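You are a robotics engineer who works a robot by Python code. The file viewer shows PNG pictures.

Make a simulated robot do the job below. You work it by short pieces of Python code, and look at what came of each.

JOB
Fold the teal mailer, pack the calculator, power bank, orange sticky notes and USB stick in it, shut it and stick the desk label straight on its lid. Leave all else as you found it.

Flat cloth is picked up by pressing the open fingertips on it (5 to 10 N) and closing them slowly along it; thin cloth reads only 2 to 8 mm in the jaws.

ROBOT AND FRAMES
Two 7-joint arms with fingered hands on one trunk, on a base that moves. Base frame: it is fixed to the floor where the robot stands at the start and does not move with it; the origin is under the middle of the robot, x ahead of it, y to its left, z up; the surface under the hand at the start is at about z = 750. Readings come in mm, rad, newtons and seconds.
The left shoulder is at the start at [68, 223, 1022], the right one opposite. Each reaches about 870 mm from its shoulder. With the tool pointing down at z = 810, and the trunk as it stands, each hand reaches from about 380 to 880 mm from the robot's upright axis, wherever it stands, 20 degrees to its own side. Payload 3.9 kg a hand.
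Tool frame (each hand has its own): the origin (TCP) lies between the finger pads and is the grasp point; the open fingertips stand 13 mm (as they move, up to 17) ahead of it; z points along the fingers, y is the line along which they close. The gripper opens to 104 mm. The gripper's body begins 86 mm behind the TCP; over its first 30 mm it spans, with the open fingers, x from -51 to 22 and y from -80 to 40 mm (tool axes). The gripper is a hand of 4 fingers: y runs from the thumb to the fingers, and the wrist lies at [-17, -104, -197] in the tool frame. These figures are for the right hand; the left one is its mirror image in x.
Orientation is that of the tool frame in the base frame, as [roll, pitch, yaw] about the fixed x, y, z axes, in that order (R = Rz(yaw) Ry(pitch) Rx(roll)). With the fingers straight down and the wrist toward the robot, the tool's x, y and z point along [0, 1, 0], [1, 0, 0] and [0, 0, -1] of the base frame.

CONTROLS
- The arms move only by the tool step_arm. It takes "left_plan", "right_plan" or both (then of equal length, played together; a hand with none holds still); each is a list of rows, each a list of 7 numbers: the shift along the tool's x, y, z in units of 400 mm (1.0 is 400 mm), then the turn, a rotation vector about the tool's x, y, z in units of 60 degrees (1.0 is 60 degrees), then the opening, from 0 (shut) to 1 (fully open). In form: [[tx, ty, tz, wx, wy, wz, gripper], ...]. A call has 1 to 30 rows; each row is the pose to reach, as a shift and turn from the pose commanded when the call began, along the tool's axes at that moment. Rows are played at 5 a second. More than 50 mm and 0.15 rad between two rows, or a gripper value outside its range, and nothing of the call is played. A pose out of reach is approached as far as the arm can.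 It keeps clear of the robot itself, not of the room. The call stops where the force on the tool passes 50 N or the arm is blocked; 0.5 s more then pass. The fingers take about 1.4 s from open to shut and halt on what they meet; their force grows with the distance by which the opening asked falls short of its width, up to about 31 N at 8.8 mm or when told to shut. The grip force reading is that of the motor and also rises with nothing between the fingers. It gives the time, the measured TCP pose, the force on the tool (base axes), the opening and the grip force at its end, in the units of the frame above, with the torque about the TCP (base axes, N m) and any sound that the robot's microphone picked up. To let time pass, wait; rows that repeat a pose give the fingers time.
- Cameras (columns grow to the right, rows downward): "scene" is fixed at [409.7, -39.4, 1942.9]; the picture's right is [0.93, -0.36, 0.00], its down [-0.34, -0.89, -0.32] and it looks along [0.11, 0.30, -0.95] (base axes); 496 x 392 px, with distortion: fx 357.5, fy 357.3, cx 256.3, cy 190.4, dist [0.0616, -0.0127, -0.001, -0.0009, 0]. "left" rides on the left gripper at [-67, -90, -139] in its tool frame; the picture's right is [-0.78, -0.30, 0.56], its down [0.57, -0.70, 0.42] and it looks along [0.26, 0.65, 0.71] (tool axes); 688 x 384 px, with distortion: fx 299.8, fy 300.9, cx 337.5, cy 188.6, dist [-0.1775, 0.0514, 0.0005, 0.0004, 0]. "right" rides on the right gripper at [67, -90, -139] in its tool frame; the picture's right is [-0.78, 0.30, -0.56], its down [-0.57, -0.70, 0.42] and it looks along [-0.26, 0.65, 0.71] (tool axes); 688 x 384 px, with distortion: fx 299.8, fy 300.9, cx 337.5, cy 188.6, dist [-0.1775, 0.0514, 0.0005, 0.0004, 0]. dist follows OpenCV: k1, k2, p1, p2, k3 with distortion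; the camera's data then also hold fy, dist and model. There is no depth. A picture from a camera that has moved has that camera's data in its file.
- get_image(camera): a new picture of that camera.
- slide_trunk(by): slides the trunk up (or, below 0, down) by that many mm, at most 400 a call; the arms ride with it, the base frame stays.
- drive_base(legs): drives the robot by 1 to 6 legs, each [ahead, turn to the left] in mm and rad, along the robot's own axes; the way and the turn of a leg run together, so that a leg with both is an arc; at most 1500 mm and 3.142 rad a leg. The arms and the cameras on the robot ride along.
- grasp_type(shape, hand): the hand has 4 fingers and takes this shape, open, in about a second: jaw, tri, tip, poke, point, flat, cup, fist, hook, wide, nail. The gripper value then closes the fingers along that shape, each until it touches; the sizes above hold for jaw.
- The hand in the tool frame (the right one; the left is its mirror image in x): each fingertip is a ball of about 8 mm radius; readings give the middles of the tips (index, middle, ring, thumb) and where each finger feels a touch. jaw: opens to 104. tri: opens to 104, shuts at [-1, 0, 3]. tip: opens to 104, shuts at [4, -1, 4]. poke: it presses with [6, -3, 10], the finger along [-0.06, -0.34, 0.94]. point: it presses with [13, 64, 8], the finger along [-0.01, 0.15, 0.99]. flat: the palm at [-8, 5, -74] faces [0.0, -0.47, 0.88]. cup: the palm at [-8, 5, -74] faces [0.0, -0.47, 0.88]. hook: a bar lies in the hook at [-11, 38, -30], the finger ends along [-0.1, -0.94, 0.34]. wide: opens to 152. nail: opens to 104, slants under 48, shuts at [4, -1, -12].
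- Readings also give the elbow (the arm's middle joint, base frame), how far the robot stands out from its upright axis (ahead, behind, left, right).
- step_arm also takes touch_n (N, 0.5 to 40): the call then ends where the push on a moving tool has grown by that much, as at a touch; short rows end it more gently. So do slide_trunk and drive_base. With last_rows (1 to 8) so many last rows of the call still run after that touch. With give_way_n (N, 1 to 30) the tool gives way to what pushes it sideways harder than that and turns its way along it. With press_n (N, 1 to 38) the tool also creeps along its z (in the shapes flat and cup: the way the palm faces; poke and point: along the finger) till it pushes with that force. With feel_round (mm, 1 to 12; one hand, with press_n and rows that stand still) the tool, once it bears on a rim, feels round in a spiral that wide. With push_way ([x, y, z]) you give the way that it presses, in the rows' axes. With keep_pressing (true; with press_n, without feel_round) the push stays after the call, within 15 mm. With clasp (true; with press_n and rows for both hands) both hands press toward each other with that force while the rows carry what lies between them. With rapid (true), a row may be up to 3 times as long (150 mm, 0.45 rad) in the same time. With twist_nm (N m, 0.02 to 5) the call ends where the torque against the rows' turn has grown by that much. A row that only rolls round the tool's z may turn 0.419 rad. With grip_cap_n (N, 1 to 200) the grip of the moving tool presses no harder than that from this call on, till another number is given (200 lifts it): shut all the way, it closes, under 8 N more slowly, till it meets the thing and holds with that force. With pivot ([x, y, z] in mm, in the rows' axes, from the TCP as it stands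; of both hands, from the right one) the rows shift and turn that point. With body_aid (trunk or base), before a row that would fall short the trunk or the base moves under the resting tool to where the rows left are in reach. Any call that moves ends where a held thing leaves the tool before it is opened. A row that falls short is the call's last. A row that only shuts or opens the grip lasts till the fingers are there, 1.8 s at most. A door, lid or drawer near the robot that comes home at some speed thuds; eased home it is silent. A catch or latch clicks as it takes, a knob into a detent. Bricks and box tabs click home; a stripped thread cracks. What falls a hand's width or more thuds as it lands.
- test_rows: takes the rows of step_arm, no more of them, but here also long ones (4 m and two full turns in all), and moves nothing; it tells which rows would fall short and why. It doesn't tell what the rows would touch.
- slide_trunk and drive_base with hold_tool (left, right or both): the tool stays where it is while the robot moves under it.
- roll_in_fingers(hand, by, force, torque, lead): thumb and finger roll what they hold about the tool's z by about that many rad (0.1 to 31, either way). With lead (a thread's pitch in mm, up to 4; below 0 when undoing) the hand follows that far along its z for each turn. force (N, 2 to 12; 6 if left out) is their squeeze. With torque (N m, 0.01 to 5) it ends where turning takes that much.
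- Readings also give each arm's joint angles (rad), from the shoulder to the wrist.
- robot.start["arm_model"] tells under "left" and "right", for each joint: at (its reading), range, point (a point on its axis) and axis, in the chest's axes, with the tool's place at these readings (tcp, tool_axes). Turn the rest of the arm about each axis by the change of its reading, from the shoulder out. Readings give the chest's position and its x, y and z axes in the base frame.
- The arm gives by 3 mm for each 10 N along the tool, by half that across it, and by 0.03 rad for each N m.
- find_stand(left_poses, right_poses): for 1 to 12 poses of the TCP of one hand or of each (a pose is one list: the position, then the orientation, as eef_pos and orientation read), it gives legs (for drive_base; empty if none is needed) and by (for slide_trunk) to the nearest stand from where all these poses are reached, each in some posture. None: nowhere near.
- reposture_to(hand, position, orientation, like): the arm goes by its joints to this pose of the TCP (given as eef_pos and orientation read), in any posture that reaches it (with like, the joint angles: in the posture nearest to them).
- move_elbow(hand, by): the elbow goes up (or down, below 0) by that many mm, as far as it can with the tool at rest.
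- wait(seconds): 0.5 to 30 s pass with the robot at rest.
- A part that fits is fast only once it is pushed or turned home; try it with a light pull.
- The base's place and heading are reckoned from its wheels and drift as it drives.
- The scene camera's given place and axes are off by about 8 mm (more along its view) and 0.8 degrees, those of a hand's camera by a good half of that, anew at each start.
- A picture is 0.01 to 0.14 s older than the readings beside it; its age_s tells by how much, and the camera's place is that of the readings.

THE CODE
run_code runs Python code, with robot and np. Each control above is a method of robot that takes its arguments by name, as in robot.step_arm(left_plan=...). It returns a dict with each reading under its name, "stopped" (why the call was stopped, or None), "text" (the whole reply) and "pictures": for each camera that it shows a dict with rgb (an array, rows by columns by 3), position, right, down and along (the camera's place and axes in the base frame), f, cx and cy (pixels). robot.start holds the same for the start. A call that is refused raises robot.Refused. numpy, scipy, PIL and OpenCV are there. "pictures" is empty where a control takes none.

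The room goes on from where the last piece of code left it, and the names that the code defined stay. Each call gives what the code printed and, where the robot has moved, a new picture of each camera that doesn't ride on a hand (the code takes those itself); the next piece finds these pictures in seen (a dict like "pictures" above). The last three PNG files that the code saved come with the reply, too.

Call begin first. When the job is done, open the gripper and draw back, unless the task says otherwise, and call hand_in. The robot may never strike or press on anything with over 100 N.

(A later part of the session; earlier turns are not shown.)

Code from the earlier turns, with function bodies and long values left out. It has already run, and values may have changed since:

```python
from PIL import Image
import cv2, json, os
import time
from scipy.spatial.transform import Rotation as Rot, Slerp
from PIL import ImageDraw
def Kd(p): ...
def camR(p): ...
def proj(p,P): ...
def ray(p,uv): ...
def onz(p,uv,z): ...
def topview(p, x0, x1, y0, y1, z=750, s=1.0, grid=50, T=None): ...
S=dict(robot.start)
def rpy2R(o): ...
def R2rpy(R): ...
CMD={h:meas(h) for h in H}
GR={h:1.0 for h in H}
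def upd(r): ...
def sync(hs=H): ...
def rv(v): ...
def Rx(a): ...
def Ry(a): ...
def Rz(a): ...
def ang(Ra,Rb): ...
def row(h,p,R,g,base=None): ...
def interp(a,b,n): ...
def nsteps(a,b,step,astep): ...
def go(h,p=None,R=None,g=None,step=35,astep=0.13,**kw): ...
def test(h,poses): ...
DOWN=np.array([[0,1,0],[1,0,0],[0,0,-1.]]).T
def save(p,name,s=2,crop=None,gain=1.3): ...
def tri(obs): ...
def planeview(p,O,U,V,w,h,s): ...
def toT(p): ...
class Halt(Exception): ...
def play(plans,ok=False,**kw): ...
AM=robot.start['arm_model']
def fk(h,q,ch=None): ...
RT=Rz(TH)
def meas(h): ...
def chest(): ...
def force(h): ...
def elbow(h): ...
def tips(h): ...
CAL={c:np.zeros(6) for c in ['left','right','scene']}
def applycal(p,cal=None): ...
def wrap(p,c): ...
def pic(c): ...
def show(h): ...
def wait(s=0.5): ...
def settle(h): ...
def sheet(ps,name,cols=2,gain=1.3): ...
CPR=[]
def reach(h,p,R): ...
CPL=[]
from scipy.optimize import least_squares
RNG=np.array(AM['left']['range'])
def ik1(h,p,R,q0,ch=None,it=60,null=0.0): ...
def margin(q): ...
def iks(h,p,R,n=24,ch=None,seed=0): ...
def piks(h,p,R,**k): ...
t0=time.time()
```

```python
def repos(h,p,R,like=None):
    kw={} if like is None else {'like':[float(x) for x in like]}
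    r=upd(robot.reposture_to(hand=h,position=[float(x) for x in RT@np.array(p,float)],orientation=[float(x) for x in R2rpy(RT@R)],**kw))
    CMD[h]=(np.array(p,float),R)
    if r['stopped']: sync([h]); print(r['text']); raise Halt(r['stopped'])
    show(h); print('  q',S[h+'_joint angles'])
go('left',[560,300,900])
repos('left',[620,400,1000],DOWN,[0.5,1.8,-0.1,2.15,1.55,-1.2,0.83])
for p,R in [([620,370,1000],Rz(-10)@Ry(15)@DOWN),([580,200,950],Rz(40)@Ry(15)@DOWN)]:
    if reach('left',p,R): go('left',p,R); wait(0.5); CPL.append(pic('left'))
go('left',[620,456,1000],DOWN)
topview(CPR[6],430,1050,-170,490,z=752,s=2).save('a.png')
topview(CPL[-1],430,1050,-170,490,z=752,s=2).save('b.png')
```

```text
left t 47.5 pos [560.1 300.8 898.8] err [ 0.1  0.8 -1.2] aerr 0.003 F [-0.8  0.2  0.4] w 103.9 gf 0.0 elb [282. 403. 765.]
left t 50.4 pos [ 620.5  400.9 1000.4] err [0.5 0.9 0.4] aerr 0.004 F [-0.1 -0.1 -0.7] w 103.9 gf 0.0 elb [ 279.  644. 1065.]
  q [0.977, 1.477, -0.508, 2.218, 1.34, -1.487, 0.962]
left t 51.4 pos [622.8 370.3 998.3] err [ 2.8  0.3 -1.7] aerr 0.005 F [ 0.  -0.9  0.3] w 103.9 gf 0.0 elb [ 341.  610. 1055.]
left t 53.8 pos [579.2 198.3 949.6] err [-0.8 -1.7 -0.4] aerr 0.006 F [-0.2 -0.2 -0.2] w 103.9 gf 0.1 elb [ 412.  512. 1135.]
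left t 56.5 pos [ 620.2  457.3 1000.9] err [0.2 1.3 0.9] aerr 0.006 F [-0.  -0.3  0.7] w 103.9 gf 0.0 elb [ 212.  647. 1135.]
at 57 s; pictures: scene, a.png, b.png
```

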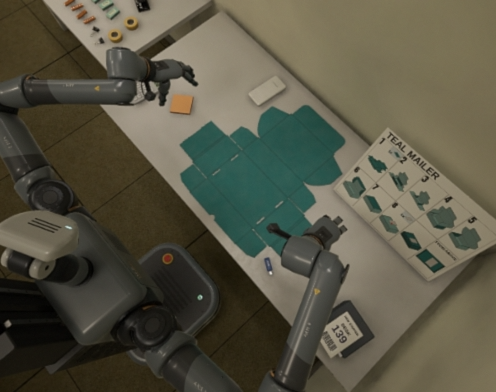

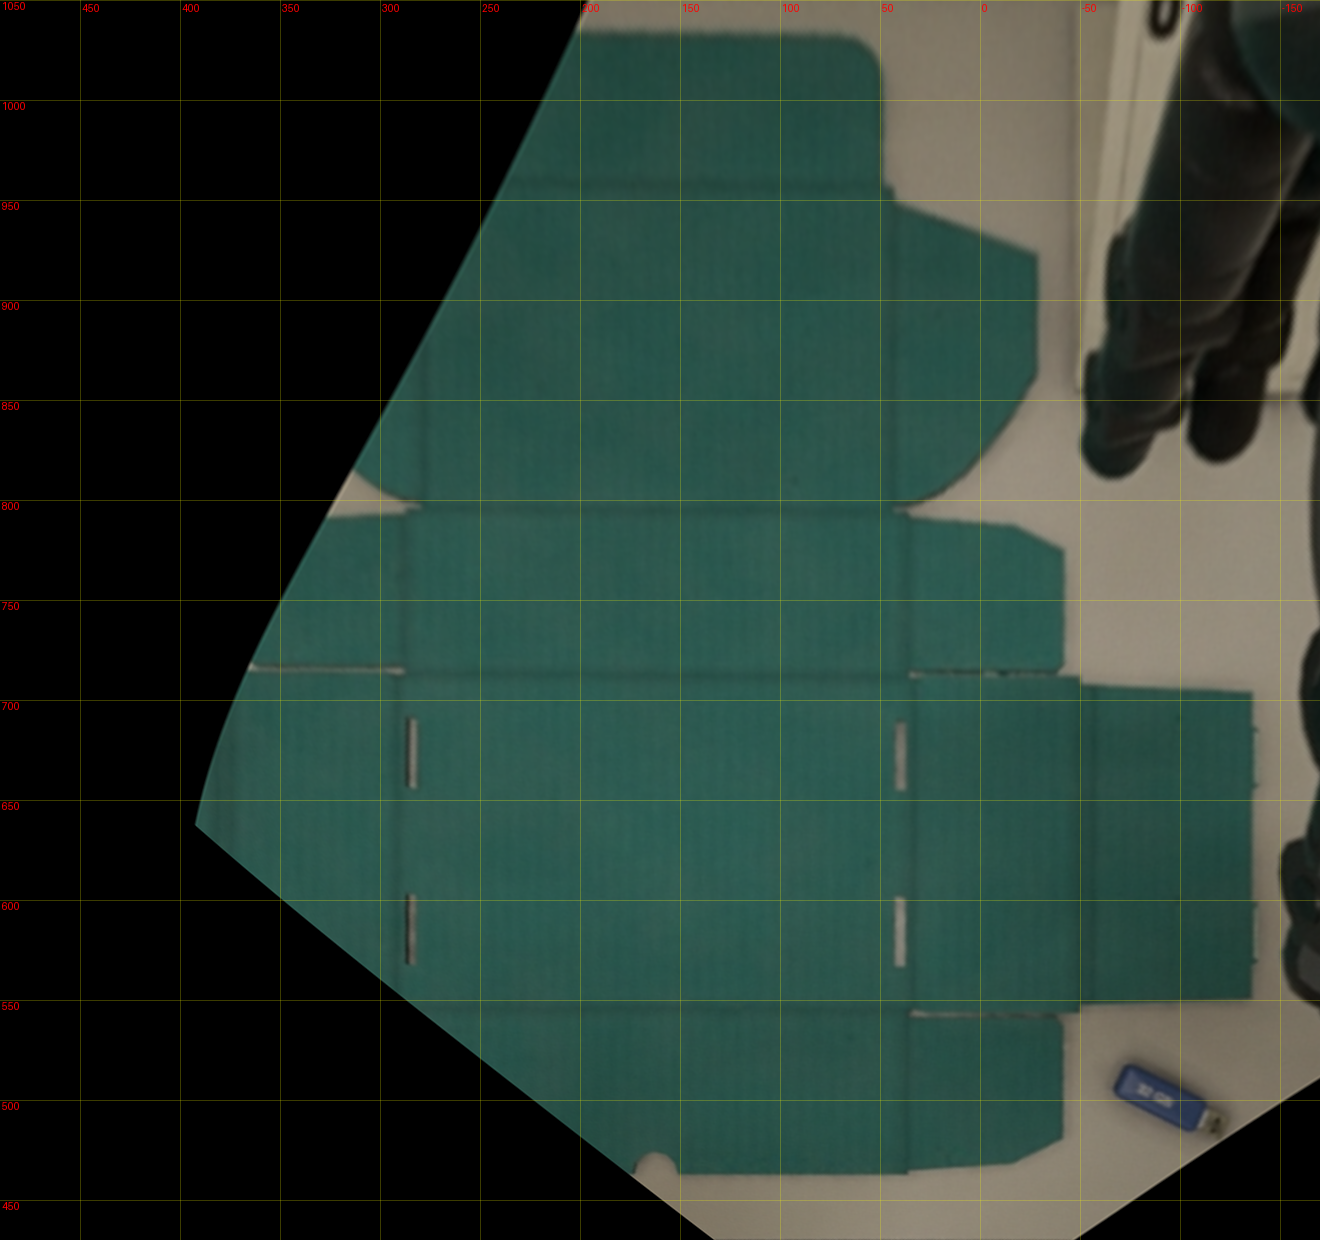

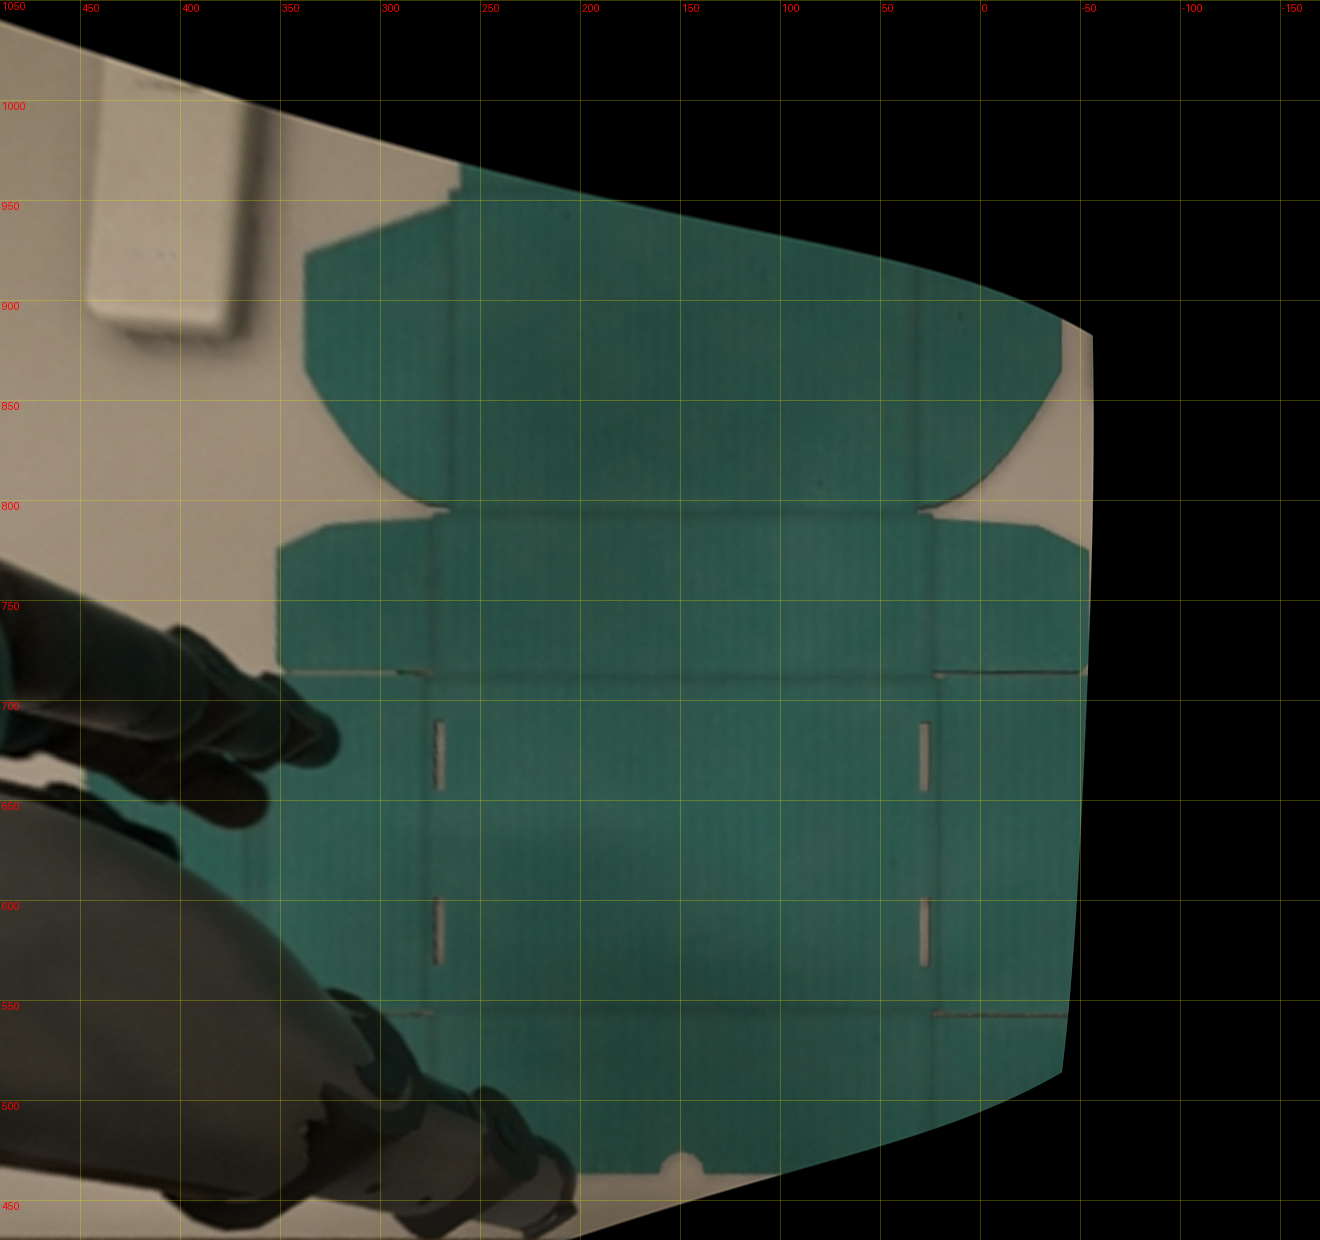

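```python
HM={}
m=np.zeros((384,688),np.uint8)
cv2.fillPoly(m,[np.array([[270,384],[275,330],[330,270],[355,200],[328,170],[350,130],[430,95],[560,130],[688,165],[688,384]])],1); HM['right']=m
HM['left']=np.roll(m[:,::-1],-12,axis=1).copy(); HM['left'][:,-20:]=0; HM['left'][150:,:10]=1
HM['scene']=np.zeros((392,496),np.uint8)
def patch(p,c,half,z=752,s=2):
    d=np.arange(-half*s,half*s+1)/s
    X,Y=np.meshgrid(c[0]+d,c[1]+d,indexing='ij')
    uv=np.nan_to_num(proj(p,np.stack([X,Y,np.full_like(X,z)],-1)),nan=-10).astype(np.float32)
    f=p['rgb'].astype(np.float32); t=(f[...,1]-f[...,0])/(f[...,1]+f[...,0]+10)
    im=cv2.remap(t,uv[...,0],uv[...,1],cv2.INTER_CUBIC)
    ok=cv2.remap(1-HM[p['name']],uv[...,0],uv[...,1],cv2.INTER_NEAREST)
    return im,ok
FE=[(672,270),(584,270),(672,28),(584,28),(468,149),(922,337),(866,337),(782,345),(795,272),(795,26),(952,263),(782,-40),(866,-38)]
ref=CPL[-1]
def matchall(pics,srch=22):
    obs=[]
    for j,c in enumerate(FE):
        half=22 if j<4 else 14
        T,ok=patch(ref,c,half)
        if ok.mean()<0.8: continue
        if ok.min()==0:
            half=10; T,ok=patch(ref,c,half)
            if ok.min()==0: continue
        for i,p in enumerate(pics):
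            I,ok=patch(p,c,half+srch)
            M=cv2.matchTemplate(I,T,cv2.TM_CCOEFF_NORMED)
            k=np.unravel_index(M.argmax(),M.shape)
            if M[k]<0.75 or min(k)==0 or max(k)==M.shape[0]-1: continue
            if ok[k[0]:k[0]+T.shape[0],k[1]:k[1]+T.shape[1]].mean()<0.97: continue
            sub=[0.5*(M[k[0]-1,k[1]]-M[k[0]+1,k[1]])/(M[k[0]-1,k[1]]-2*M[k]+M[k[0]+1,k[1]]),0.5*(M[k[0],k[1]-1]-M[k[0],k[1]+1])/(M[k[0],k[1]-1]-2*M[k]+M[k[0],k[1]+1])]
            xy=np.array(c)+(np.array(k)+sub)/2-srch
            obs.append((i,j,proj(p,np.r_[xy,752]),M[k]))
    return obs
PICS=CPR+CPL
obs=matchall(PICS); print(len(obs),[sum(o[1]==j for o in obs) for j in range(len(FE))])
def ba(obs,zfix=None):
    def unpack(x): return {'left':x[:6],'right':x[6:12]},x[12],x[13:].reshape(-1,2)
    def res(x):
        cal,z,pts=unpack(x); ps=[applycal(p,cal[p['name']]) for p in PICS]
        r=[(proj(ps[i],np.r_[pts[j],z])-uv)/0.7 for i,j,uv,_ in obs]
        return np.r_[np.concatenate(r),x[:3]/4,x[3:6]/8,x[6:9]/4,x[9:12]/8,((z-zfix)/0.3 if zfix else (z-752)/10),(pts-np.array(FE)).ravel()/100]
    s=least_squares(res,np.r_[np.zeros(12),752,np.array(FE,float).ravel()],loss='soft_l1')
    cal,z,pts=unpack(s.x); r=s.fun[:2*len(obs)]*0.7
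    print(cal,z,'rms',r.std(),'med',np.median(np.abs(r))); return cal,z,pts
cal,z,pts=ba(obs); print(pts)
```

```text
112 [13, 10, 12, 8, 6, 5, 6, 7, 11, 11, 10, 7, 6]
{'left': array([-0.603,  0.451,  6.871, -2.448, -2.386, -4.9  ]), 'right': array([ -0.971,   2.151,   6.45 ,  -0.245,   6.514, -11.741])} 752.5996591194729 rms 0.5381842093235675 med 0.2403165339571416
[[670.055 271.647]
 [583.733 271.159]
 [671.707  34.158]
 [585.604  33.843]
 [470.345 152.003]
 [915.472 339.183]
 [860.867 339.007]
 [777.806 346.599]
 [791.251 275.164]
 [792.496  32.903]
 [945.762 266.652]
 [780.342 -31.291]
 [862.403 -29.091]]
at 57 s; pictures: none, as the robot has not moved
```

```python
CAL.update(cal)
PICS=[applycal(p) for p in PICS]; ref=PICS[-1]; FE=[tuple(x) for x in pts]
sc=pic('scene')
ob=matchall([sc]); print(len(ob))
def res(x):
    p=applycal(sc,x); return np.r_[np.concatenate([(proj(p,np.r_[FE[j],752.5])-uv)/0.3 for _,j,uv,_ in ob]),x[:3]/10,x[3:]/15]
s=least_squares(res,np.zeros(6),loss='soft_l1'); print(s.x,s.fun[:-6].std()*0.3); CAL['scene']=s.x
def mosaic(pics,x0,x1,y0,y1,z,s):
    xs=x1-np.arange(int((x1-x0)*s))/s; ys=y1-np.arange(int((y1-y0)*s))/s
    X,Y=np.meshgrid(xs,ys,indexing='ij'); P=np.stack([X,Y,np.full_like(X,z)],-1)
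    acc=0;W=1e-30
    for p in pics:
        uv=np.nan_to_num(proj(p,P),nan=-10).astype(np.float32)
        im=cv2.remap(p['rgb'],uv[...,0],uv[...,1],cv2.INTER_CUBIC).astype(float)
        mk=cv2.erode(1-HM[p['name']],np.ones((7,7)),borderValue=0)
        ok=cv2.remap(mk,uv[...,0],uv[...,1],cv2.INTER_NEAREST)
        d=np.linalg.norm(P-p['position'],axis=-1); w=ok*((p['position'][2]-z)/d**2*300)**6
        acc=acc+im*w[...,None];W=W+w
    return Image.fromarray(np.clip(acc/W[...,None]*1.4,0,255).astype(np.uint8))
def gridon(im,x0,x1,y0,y1,s,grid=50):
    d=ImageDraw.Draw(im,'RGBA')
    for x in range(int(np.ceil(x0/grid))*grid,int(x1)+1,grid):
        r_=(x1-x)*s; d.line([(0,r_),(im.width,r_)],fill=(255,255,0,50)); d.text((2,r_),str(x),fill=(255,0,0,255))
    for y in range(int(np.ceil(y0/grid))*grid,int(y1)+1,grid):
        c=(y1-y)*s; d.line([(c,0),(c,im.height)],fill=(255,255,0,50)); d.text((c+2,2),str(y),fill=(255,0,0,255))
    return im
gridon(mosaic(PICS,410,1060,-170,490,752.5,2),410,1060,-170,490,2).save('a.png')
def shape(h,s):
    r=upd(robot.grasp_type(shape=s,hand=h)); GR[h]=1.0; return r
def grip(h,g,n=1,**kw): return play({h:[(CMD[h][0],CMD[h][1],g)]*n},**kw)
FT={}
for sh in ['nail','tip','jaw']:
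    shape('right',sh); FT[sh]=[]
    for g in [1,0.8,0.6,0.46,0.4,0.3,0.2,0.1,0.0]:
        grip('right',g,2,verbose=False); FT[sh].append((g,S['right_grip_width'],np.array(S['right_fingertips']))); print(sh,g,S['right_grip_width'],S['right_fingertips'])
```

```text
13
[ 11.329  -1.715 -10.202   5.61   -3.055   2.358] 0.26769541353279885
nail 1 98.2 [[12.1, 57.5, 3.3], [-11.1, -2.7, -44.3], [-29.8, -7.7, -54.1], [0.1, -60.0, 0.3]]
nail 0.8 81.1 [[11.5, 47.5, 4.3], [-10.8, -2.8, -46.4], [-29.8, -7.7, -54.1], [0.6, -50.0, 2.5]]
nail 0.6 65.8 [[10.0, 30.6, -0.4], [-10.8, -3.7, -48.9], [-30.0, -6.6, -56.2], [0.6, -31.7, -2.4]]
nail 0.46 47.3 [[10.1, 30.6, -11.7], [-10.6, -3.9, -45.9], [-29.9, -6.4, -54.2], [1.6, -31.1, -12.8]]
nail 0.4 40.8 [[10.1, 27.6, -10.6], [-10.4, -4.0, -44.5], [-29.9, -6.4, -54.2], [0.7, -29.7, -12.6]]
nail 0.3 31.1 [[8.4, 22.2, -12.1], [-10.8, -4.0, -46.4], [-29.9, -6.4, -54.2], [0.5, -24.4, -13.4]]
nail 0.2 20.7 [[9.3, 17.4, -12.5], [-11.3, -2.8, -46.5], [-29.9, -6.4, -54.2], [0.4, -18.8, -12.8]]
nail 0.1 10.3 [[8.1, 11.8, -12.1], [-11.3, -2.8, -46.5], [-29.9, -6.4, -54.2], [0.4, -12.5, -12.7]]
nail 0.0 0.0 [[7.4, -1.0, -14.6], [-11.2, -2.9, -49.2], [-30.2, -7.0, -56.8], [-2.8, -2.1, -16.7]]
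tip 1 97.9 [[11.7, 58.6, 3.5], [-10.2, -3.2, -46.0], [-30.1, -7.2, -53.3], [-0.6, -59.7, 1.6]]
tip 0.8 83.7 [[10.5, 47.7, 4.0], [-10.2, -3.2, -46.0], [-30.1, -7.2, -53.3], [0.3, -51.0, 3.1]]
tip 0.6 65.7 [[10.0, 38.8, 3.1], [-11.0, -4.2, -45.9], [-30.1, -7.2, -53.3], [0.4, -41.2, 3.2]]
tip 0.46 47.4 [[9.7, 29.9, 3.8], [-11.1, -3.4, -46.6], [-30.1, -7.2, -53.3], [-0.1, -33.1, 3.2]]
tip 0.4 42.6 [[9.2, 27.5, 3.9], [-11.1, -3.4, -46.6], [-30.1, -7.2, -53.3], [-0.2, -30.2, 3.2]]
tip 0.3 30.1 [[9.2, 23.0, 5.2], [-11.1, -3.4, -46.6], [-30.1, -7.2, -53.3], [0.1, -23.3, 2.7]]
tip 0.2 20.0 [[7.3, 16.7, 3.6], [-11.1, -3.4, -46.6], [-30.1, -7.2, -53.3], [-0.1, -19.2, 2.8]]
tip 0.1 9.9 [[8.6, 11.8, 4.2], [-10.9, -3.1, -44.4], [-30.6, -7.1, -53.1], [-0.1, -13.9, 3.4]]
tip 0.0 0.0 [[5.9, -11.6, -2.4], [-11.6, -1.2, -47.7], [-29.6, -6.5, -57.0], [-4.9, 6.9, -2.2]]
jaw 1 95.0 [[11.5, 54.4, 3.6], [-11.5, 59.7, 4.8], [-35.4, 58.5, -0.6], [-0.2, -60.9, 1.9]]
jaw 0.8 87.8 [[10.7, 49.2, 6.3], [-11.1, 49.3, 3.3], [-33.5, 50.2, -0.4], [0.3, -48.7, 2.5]]
jaw 0.6 64.3 [[10.0, 38.4, 4.6], [-10.9, 38.8, 3.9], [-33.0, 39.0, -0.1], [-0.3, -40.0, 3.4]]
jaw 0.46 47.6 [[9.4, 30.4, 3.4], [-11.3, 31.4, 4.3], [-31.9, 31.9, -0.2], [-0.2, -33.0, 3.4]]
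jaw 0.4 41.8 [[8.9, 27.6, 3.4], [-11.3, 28.8, 4.0], [-32.1, 28.6, 0.0], [-0.5, -29.8, 2.7]]
jaw 0.3 32.1 [[9.1, 22.2, 4.5], [-11.1, 22.6, 4.0], [-32.1, 24.0, -0.1], [-0.2, -24.2, 1.6]]
jaw 0.2 21.3 [[8.4, 18.1, 4.1], [-11.7, 18.3, 4.2], [-30.9, 18.5, -0.1], [-0.2, -19.2, 2.5]]
jaw 0.1 10.1 [[8.3, 12.1, 4.7], [-10.7, 12.0, 3.0], [-31.2, 13.3, -0.6], [-0.3, -10.6, 2.4]]
jaw 0.0 0.0 [[7.2, 5.0, 4.2], [-11.0, 4.6, 2.8], [-30.1, 3.7, -0.2], [-1.4, 0.3, 0.8]]
at 92 s; pictures: scene, a.png
```

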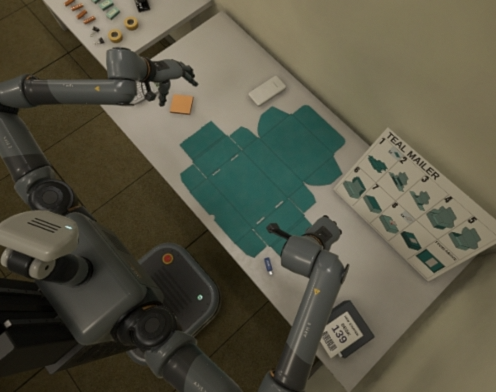

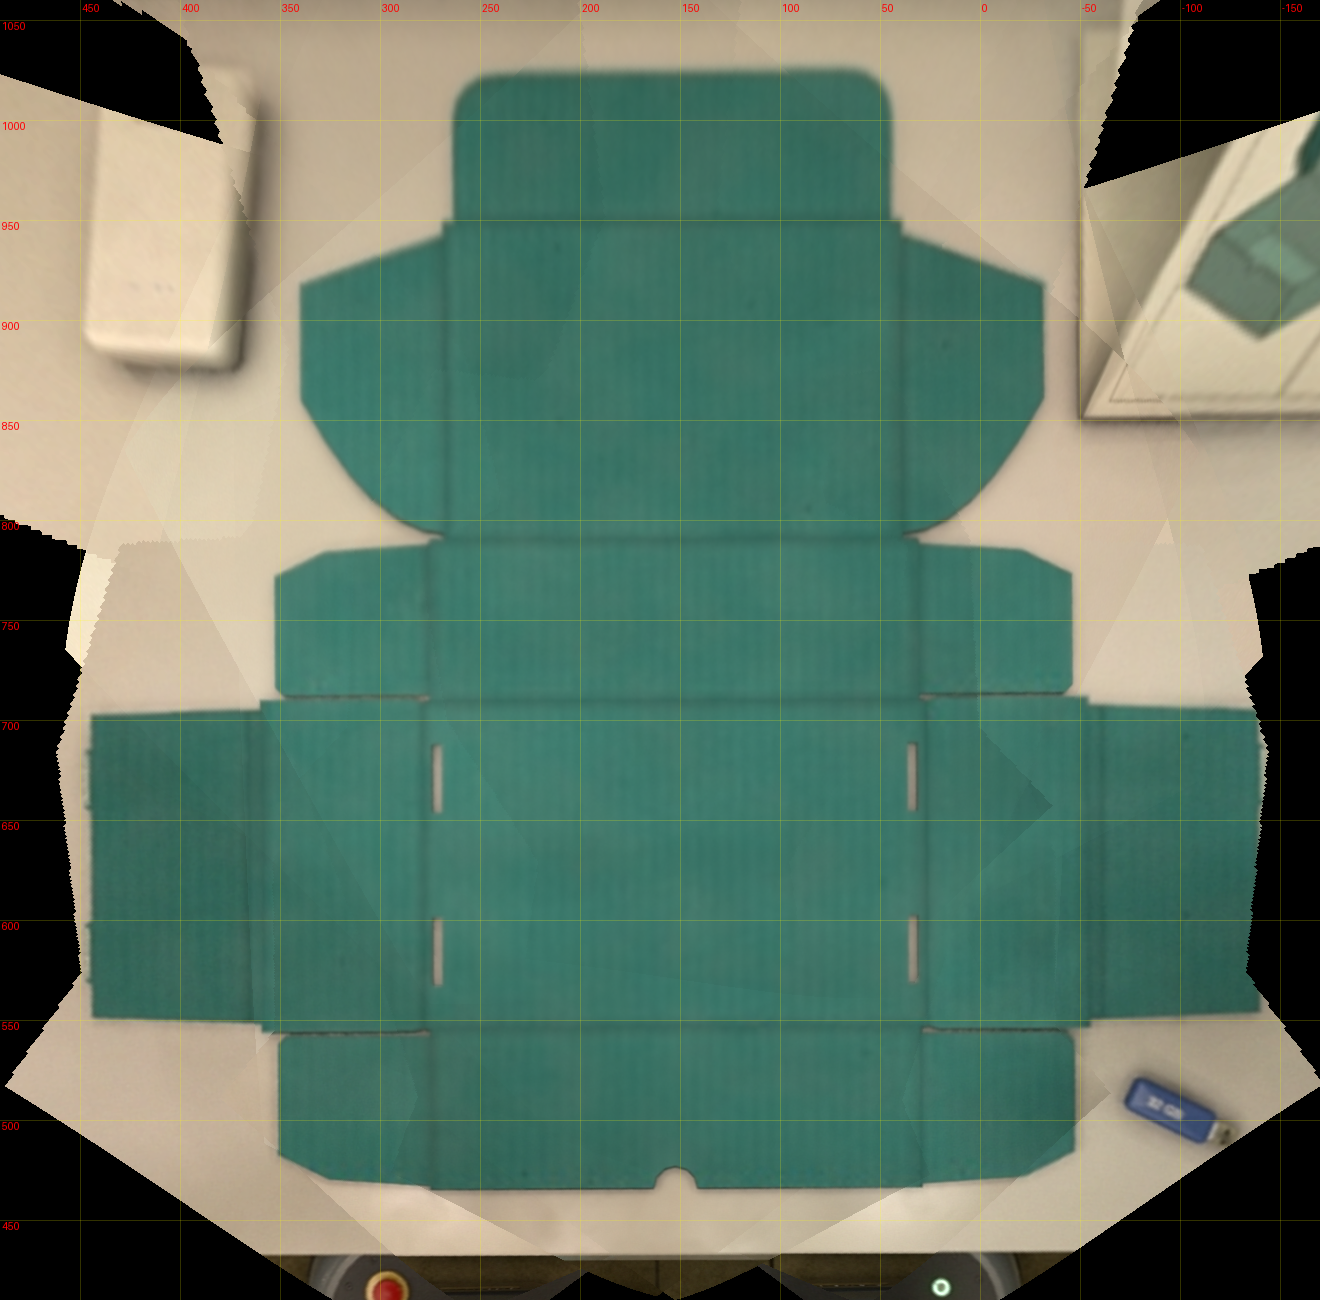

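```python
shape('right','nail'); grip('right',0.4,2)
go('right',[680,40,960],DOWN)
o=piks('left',[560,220,900],Rz(-55)@Ry(-25)@DOWN)
if reach('left',[560,220,900],Rz(-55)@Ry(-25)@DOWN):
    go('left',[560,220,900],Rz(-55)@Ry(-25)@DOWN); wait(0.5)
pl=pic('left'); pr=pic('right'); save(pl,'a.png',2,gain=1.8); save(pr,'b.png',2,gain=1.8)
```

```text
right t 95.1 pos [ 621.6 -141.6  998.5] err [ 1.6 -1.6 -1.5] aerr 0.004 F [ 0.3 -0.4 -0.3] w 41.7 gf 0.0 elb [ 229. -332. 1130.]
right t 96.9 pos [682.8  38.  958.2] err [ 2.8 -2.  -1.8] aerr 0.006 F [-0.2 -0.5 -0.2] w 42.0 gf 0.1 elb [ 382. -255. 1111.]
[ 1.71  1.61 -1.94  2.26 -0.53  0.09  2.13] m 0.25 elb [ 265.  633. 1132.] wr [ 472.  375. 1034.]
[ 2.5   1.33 -2.5   2.19 -2.38 -0.14 -1.87] m 0.07 elb [ 274.  562. 1244.] wr [ 472.  375. 1034.]
[ 0.29  0.64 -0.21  2.46  1.02 -1.25  0.02] m 0.05 elb [258. 542. 809.] wr [ 472.  375. 1034.]
[ 0.42  1.16 -0.39  2.48  1.15 -0.8   0.24] m 0.03 elb [256. 633. 928.] wr [ 472.  375. 1034.]
left t 99.3 pos [559.5 218.  899.6] err [-0.5 -2.  -0.4] aerr 0.003 F [-1.  -0.7  0. ] w 103.9 gf 0.0 elb [ 256.  653. 1013.]
at 100 s; pictures: scene, a.png, b.png
```

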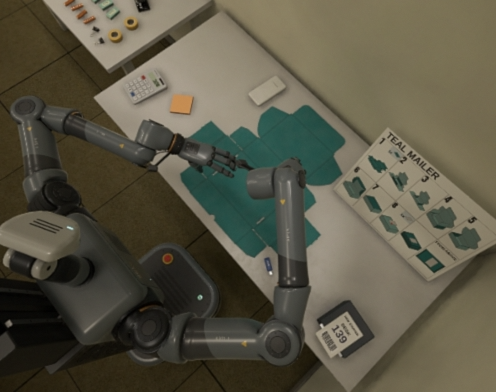

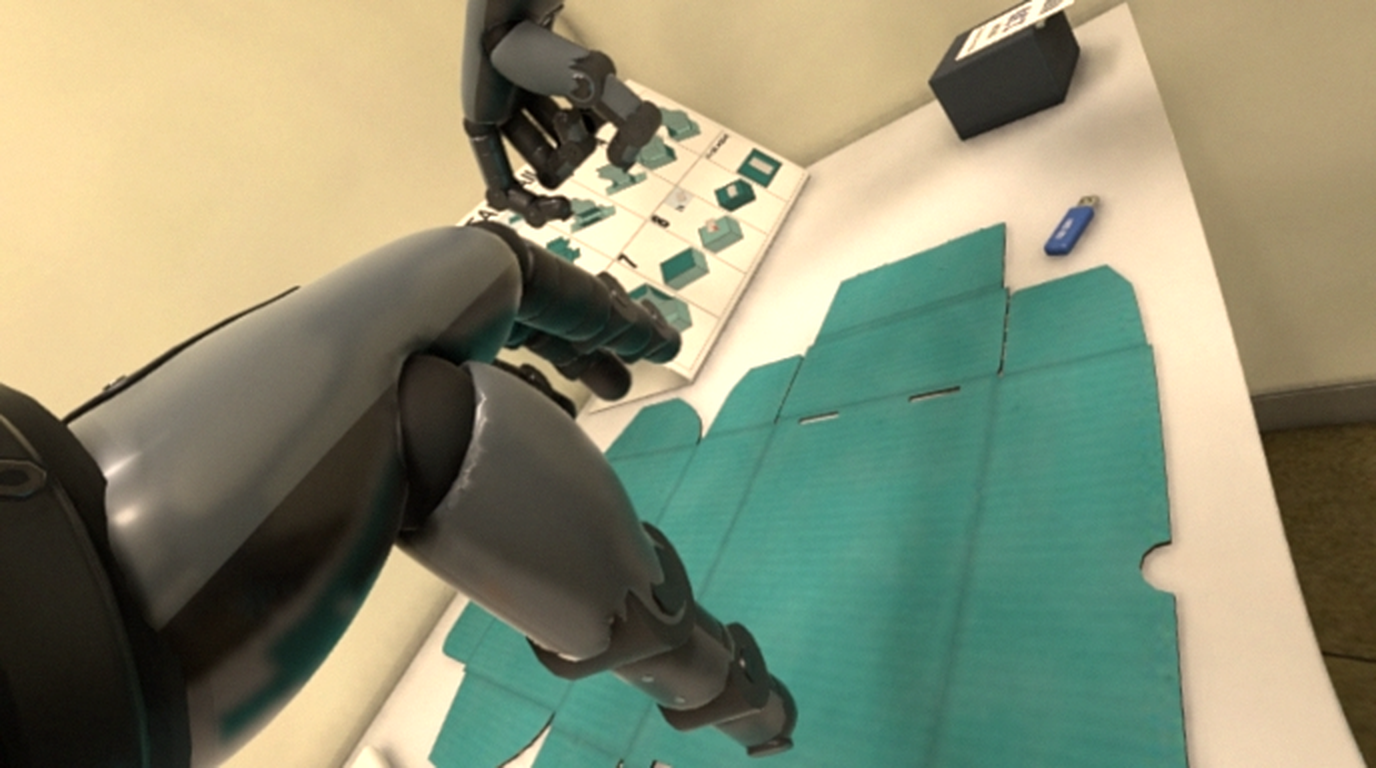

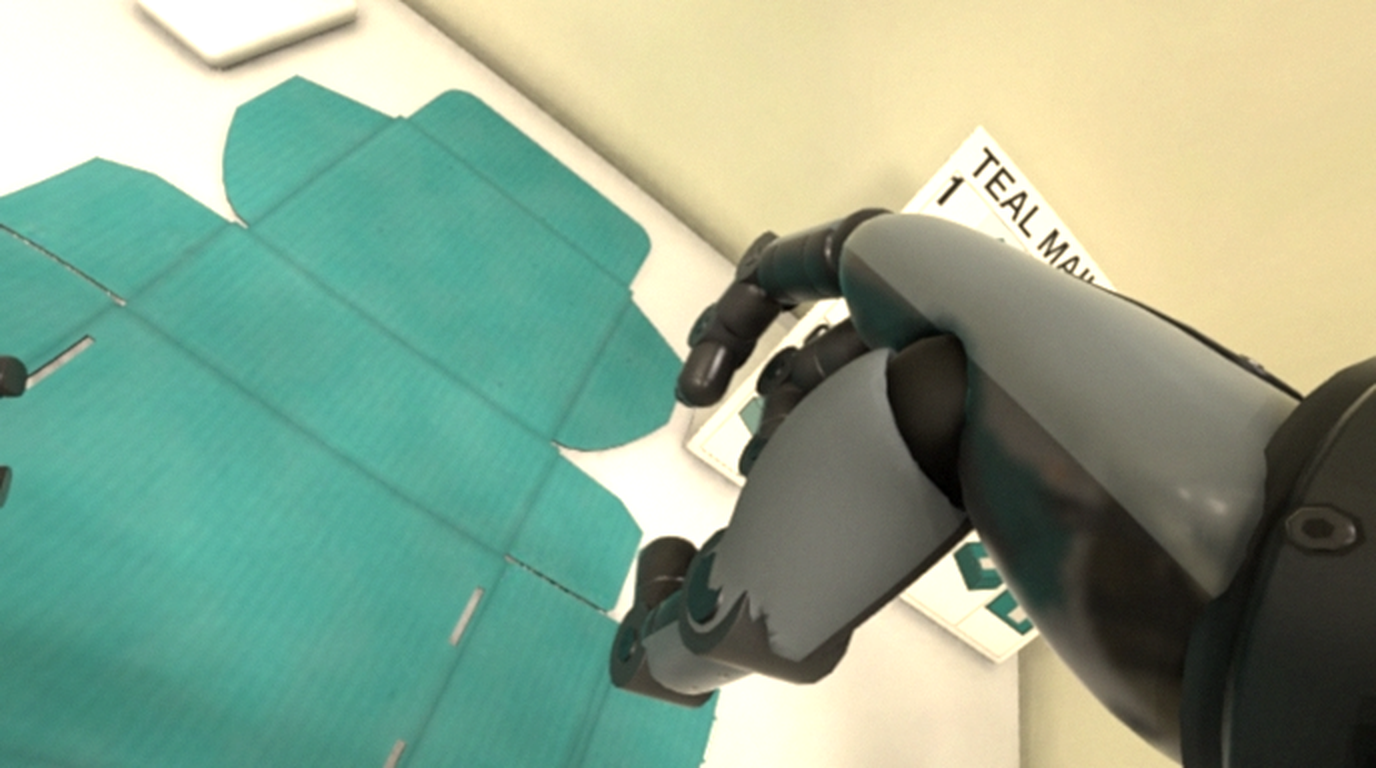

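```python
print(pl['position'], pl['position']+ray(pl,[(520,130)])[0]*200)
go('right',[630,90,900],Rz(15)@DOWN); wait(0.5)
pl=pic('left'); 
uv=proj(pl,tips('right')); print(uv, tips('right'))
save(pl,'a.png',2,gain=1.8)
c=uv[[0,3]].mean(0)
save(pl,'b.png',6,crop=(int(c[0]-100),max(0,int(c[1]-100)),int(c[0]+100),int(c[1]+50)),gain=2.5)
```

```text
[431.494 291.388 986.902] [473.945 126.956 881.26 ]
right t 100.9 pos [632.9  89.4 897.2] err [ 2.9 -0.6 -2.8] aerr 0.007 F [ 0.4 -0.4 -0.2] w 42.0 gf 0.0 elb [ 384. -260. 1087.]
[[316.511 157.764]
 [323.878 106.451]
 [326.283  90.384]
 [363.868 123.656]] [[657.293 107.294 909.056]
 [632.766  77.614 942.236]
 [633.621  59.025 950.792]
 [603.171  82.508 910.01 ]]
at 101 s; pictures: scene, a.png, b.png
```

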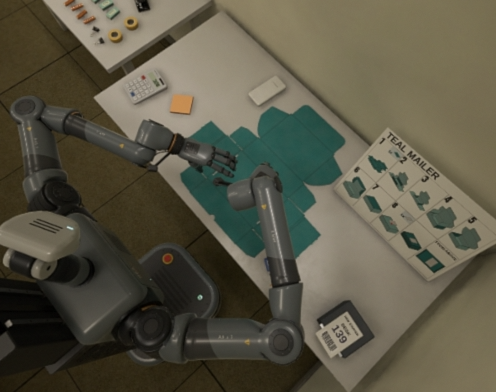

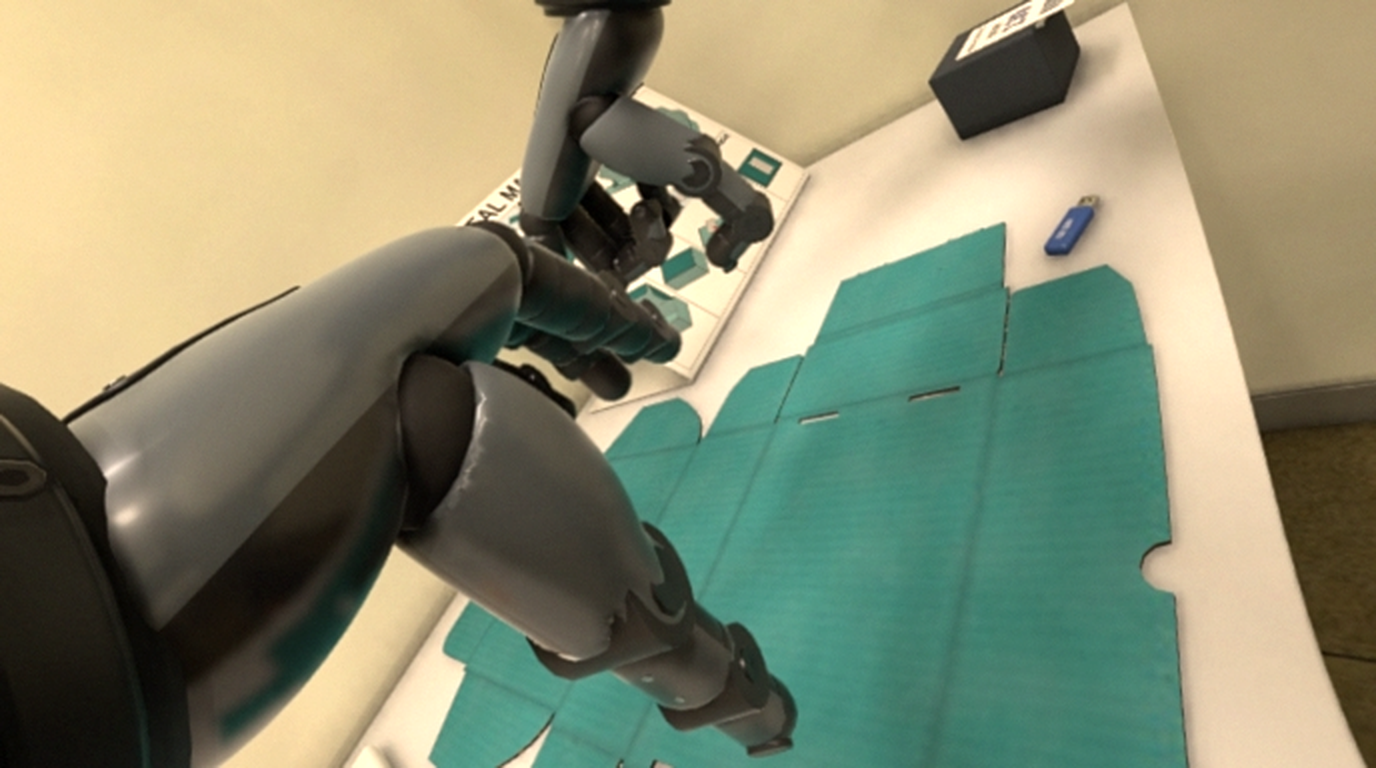

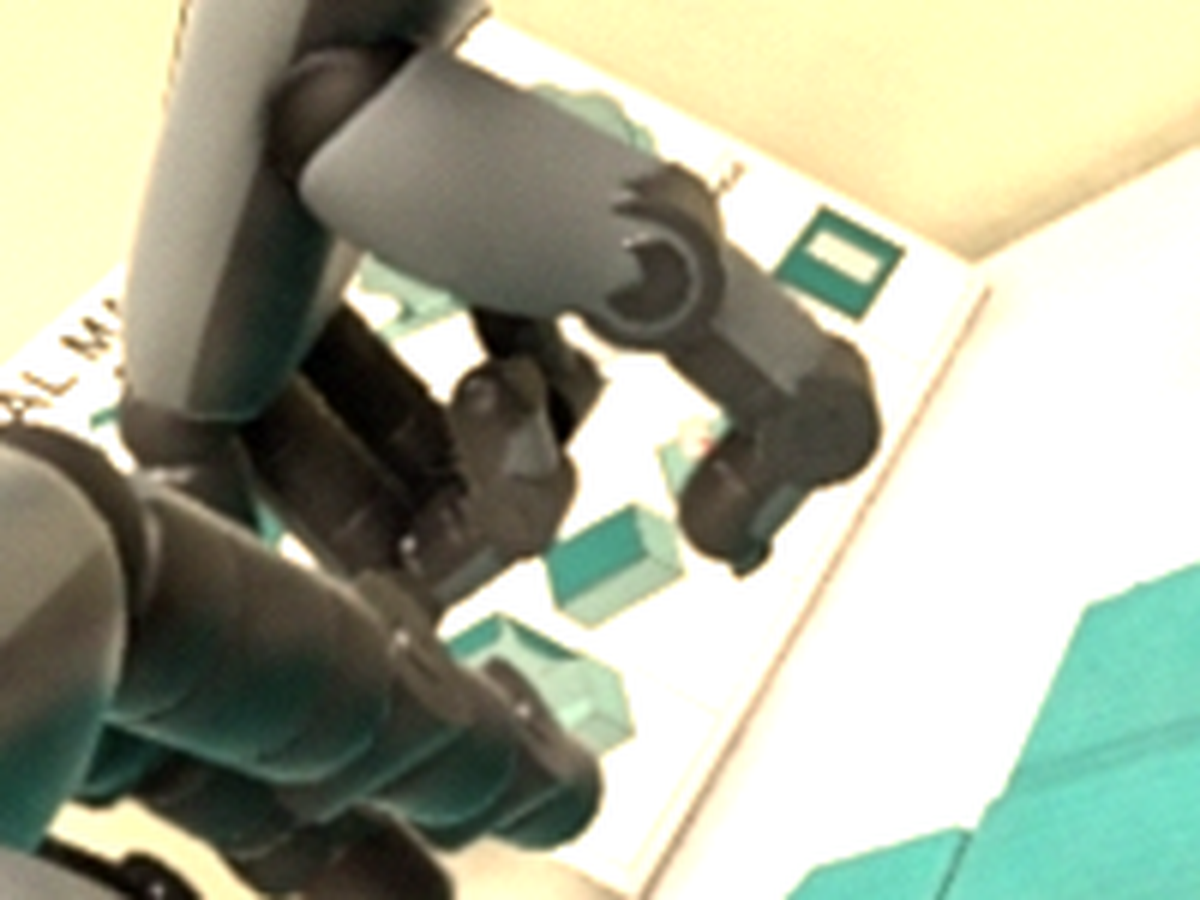

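```python
go('right',[620,40,900],Rz(15)@Rx(-10)@DOWN)
go('left',[650,240,880],Rz(-35)@Ry(-35)@DOWN); wait(0.5)
def sideview(p,h,x=4,s=5,y0=-130,y1=110,z0=-190,z1=30,gain=2.2):
    P,R=meas(h)
    O=P+R@np.array([x,y0,z0]); a=planeview(p,O,R[:,1],R[:,2],y1-y0,z1-z0,s)
    im=Image.fromarray((255*np.clip(a/255.*1.3,0,1)**(1/1.5)).astype(np.uint8)); d=ImageDraw.Draw(im,'RGBA')
    for y in range(y0,y1,10):
        d.line([((y-y0)*s,0),((y-y0)*s,im.height)],fill=(255,0,0,90 if y%50==0 else 30))
        if y%50==0:d.text(((y-y0)*s+2,2),str(y),fill=(255,0,0))
    for z in range(z0,z1,10):
        d.line([(0,(z-z0)*s),(im.width,(z-z0)*s)],fill=(255,0,0,90 if z%50==0 else 30))
        if z%50==0:d.text((2,(z-z0)*s),str(z),fill=(255,0,0))
    for t in S[h+'_fingertips']:
        c=((t[1]-y0)*s,(t[2]-z0)*s); d.ellipse([c[0]-8*s,c[1]-8*s,c[0]+8*s,c[1]+8*s],outline=(0,255,255))
    print('cam in tool',R.T@(p['position']-P))
    return im
pl=pic('left'); save(pl,'a.png',2,gain=1.8); sideview(pl,'right').save('b.png')
```

```text
right t 102.1 pos [621.   37.9 898.9] err [ 1.  -2.1 -1.1] aerr 0.004 F [ 0.5 -0.2 -0.9] w 42.0 gf 0.1 elb [ 360. -278. 1100.]
left t 103.2 pos [649.7 240.7 879.5] err [-0.3  0.7 -0.5] aerr 0.006 F [-0.2  0.9  0.6] w 103.9 gf 0.0 elb [267. 617. 902.]
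cam in tool [246.188 -63.111 -87.959]
at 104 s; pictures: scene, a.png, b.png
```

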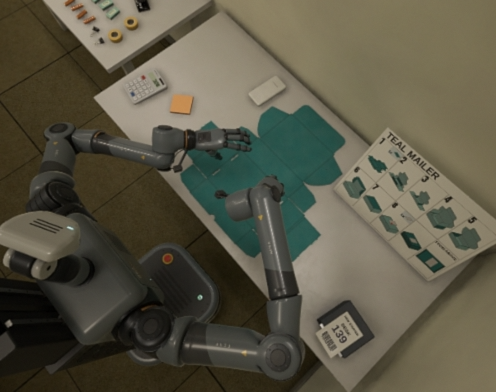

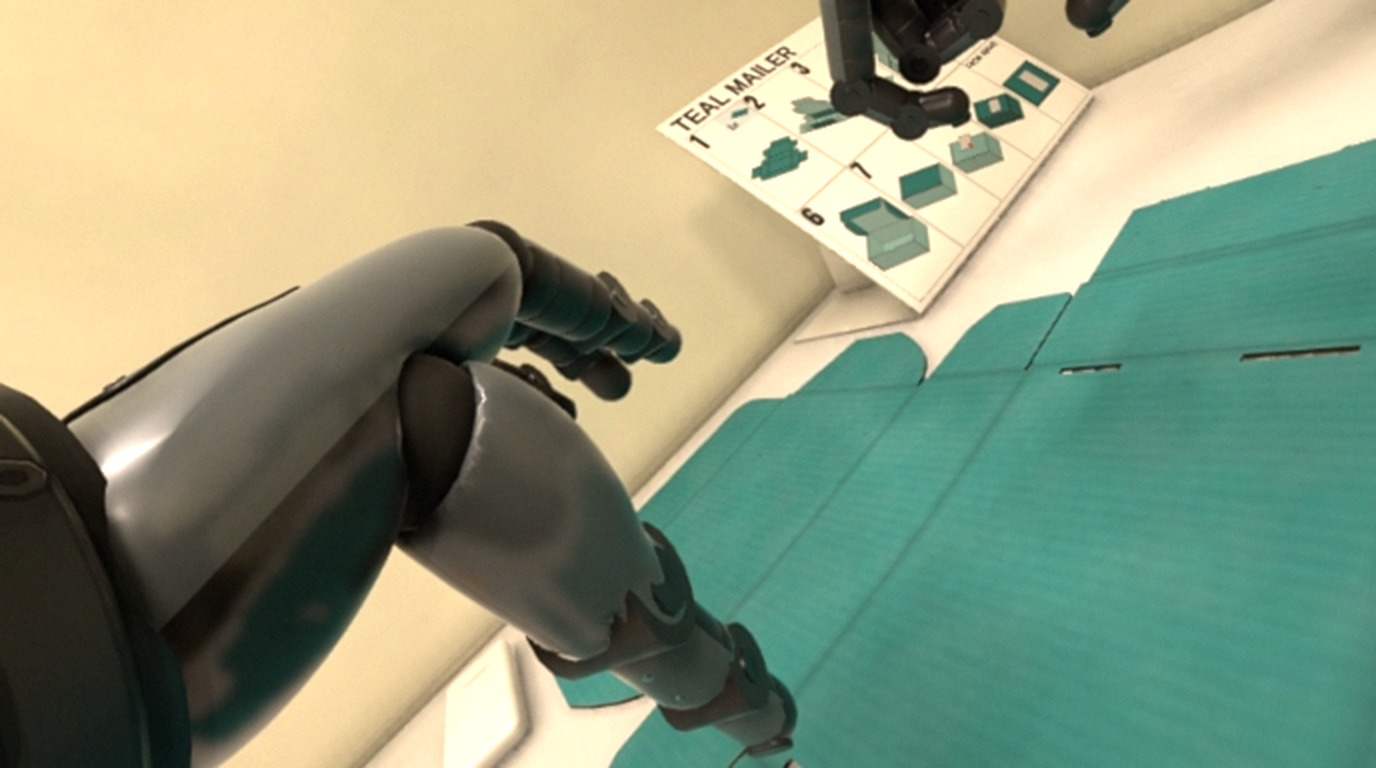

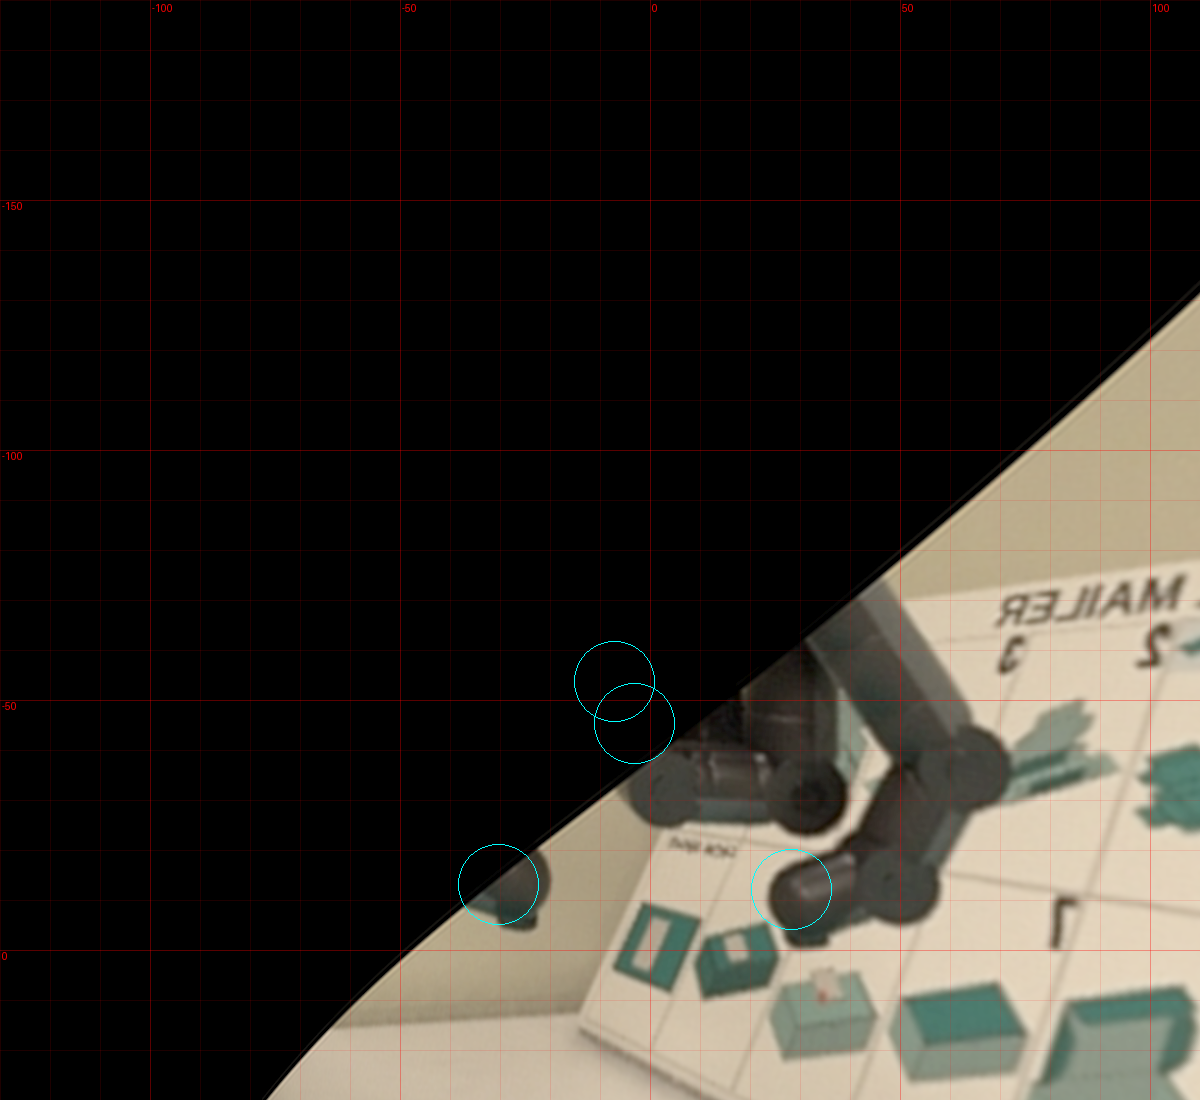

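```python
go('right',[650,20,850],Rz(15)@Rx(-10)@DOWN)
go('left',[630,250,900],Rz(-45)@Ry(-42)@DOWN); wait(0.5)
pl=pic('left'); sideview(pl,'right').save('a.png')
SV={}
ims=[]
for sh,g in [('tip',1.0),('tip',0.3),('jaw',1),('jaw',0.1),('poke',1),('point',1),('hook',1),('flat',1)]:
    shape('right',sh); grip('right',g,3,verbose=False); print(sh,g,S['right_fingertips'])
    im=sideview(pic('left'),'right',s=3,y0=-110,y1=130,z0=-160); ims.append(im); SV[sh,g]=im
for k in range(2):
    W=Image.new('RGB',(720*2,570*2))
    for i,im in enumerate(ims[k*4:k*4+4]): W.paste(im,((i%2)*720,(i//2)*570))
    W.save('bc'[k]+'.png')
```

```text
right t 104.5 pos [649.9  19.1 850.5] err [-0.1 -0.9  0.5] aerr 0.003 F [-0.3  0.3  0.3] w 42.0 gf 0.0 elb [ 365. -279. 1078.]
left t 105.4 pos [629.9 248.  900.2] err [-0.1 -2.   0.2] aerr 0.004 F [ 0.1 -0.8  0.4] w 103.9 gf 0.0 elb [239. 646. 936.]
cam in tool [ 306.229  -91.78  -149.231]
tip 1.0 [[12.1, 57.9, 2.9], [-11.7, -3.1, -45.3], [-29.9, -7.1, -53.8], [-0.3, -60.2, 0.3]]
cam in tool [ 306.093  -91.756 -149.207]
tip 0.3 [[8.9, 23.3, 3.8], [-11.7, -3.1, -45.3], [-29.9, -7.1, -53.8], [0.0, -24.9, 2.5]]
cam in tool [ 306.15   -91.837 -149.217]
jaw 1 [[12.1, 53.9, 4.2], [-11.1, 59.3, 2.7], [-35.1, 59.2, 0.6], [-0.1, -59.5, 1.3]]
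cam in tool [ 306.093  -91.756 -149.207]
jaw 0.1 [[7.7, 13.1, 3.4], [-10.9, 12.9, 3.6], [-30.9, 12.9, -0.2], [-0.5, -13.8, 2.8]]
cam in tool [ 306.15   -91.837 -149.217]
poke 1 [[6.2, -0.4, 3.1], [-10.6, -3.8, -45.2], [-29.6, -6.8, -53.8], [7.1, -3.0, -40.2]]
cam in tool [ 306.15   -91.837 -149.217]
point 1 [[12.4, 59.2, 2.7], [-10.5, -6.6, -55.8], [-30.1, -10.6, -60.6], [18.0, 30.0, -25.7]]
cam in tool [ 306.15   -91.837 -149.217]
hook 1 [[9.7, 34.1, -15.7], [-11.0, 38.3, -10.2], [-32.9, 32.5, -15.2], [49.8, 47.3, -41.7]]
cam in tool [ 306.15   -91.837 -149.217]
flat 1 [[15.7, 94.8, -23.6], [-11.0, 103.0, -15.7], [-39.3, 97.2, -24.4], [43.0, 56.0, -46.4]]
cam in tool [ 306.15   -91.837 -149.217]
at 126 s; pictures: scene, a.png, b.png, c.png
```

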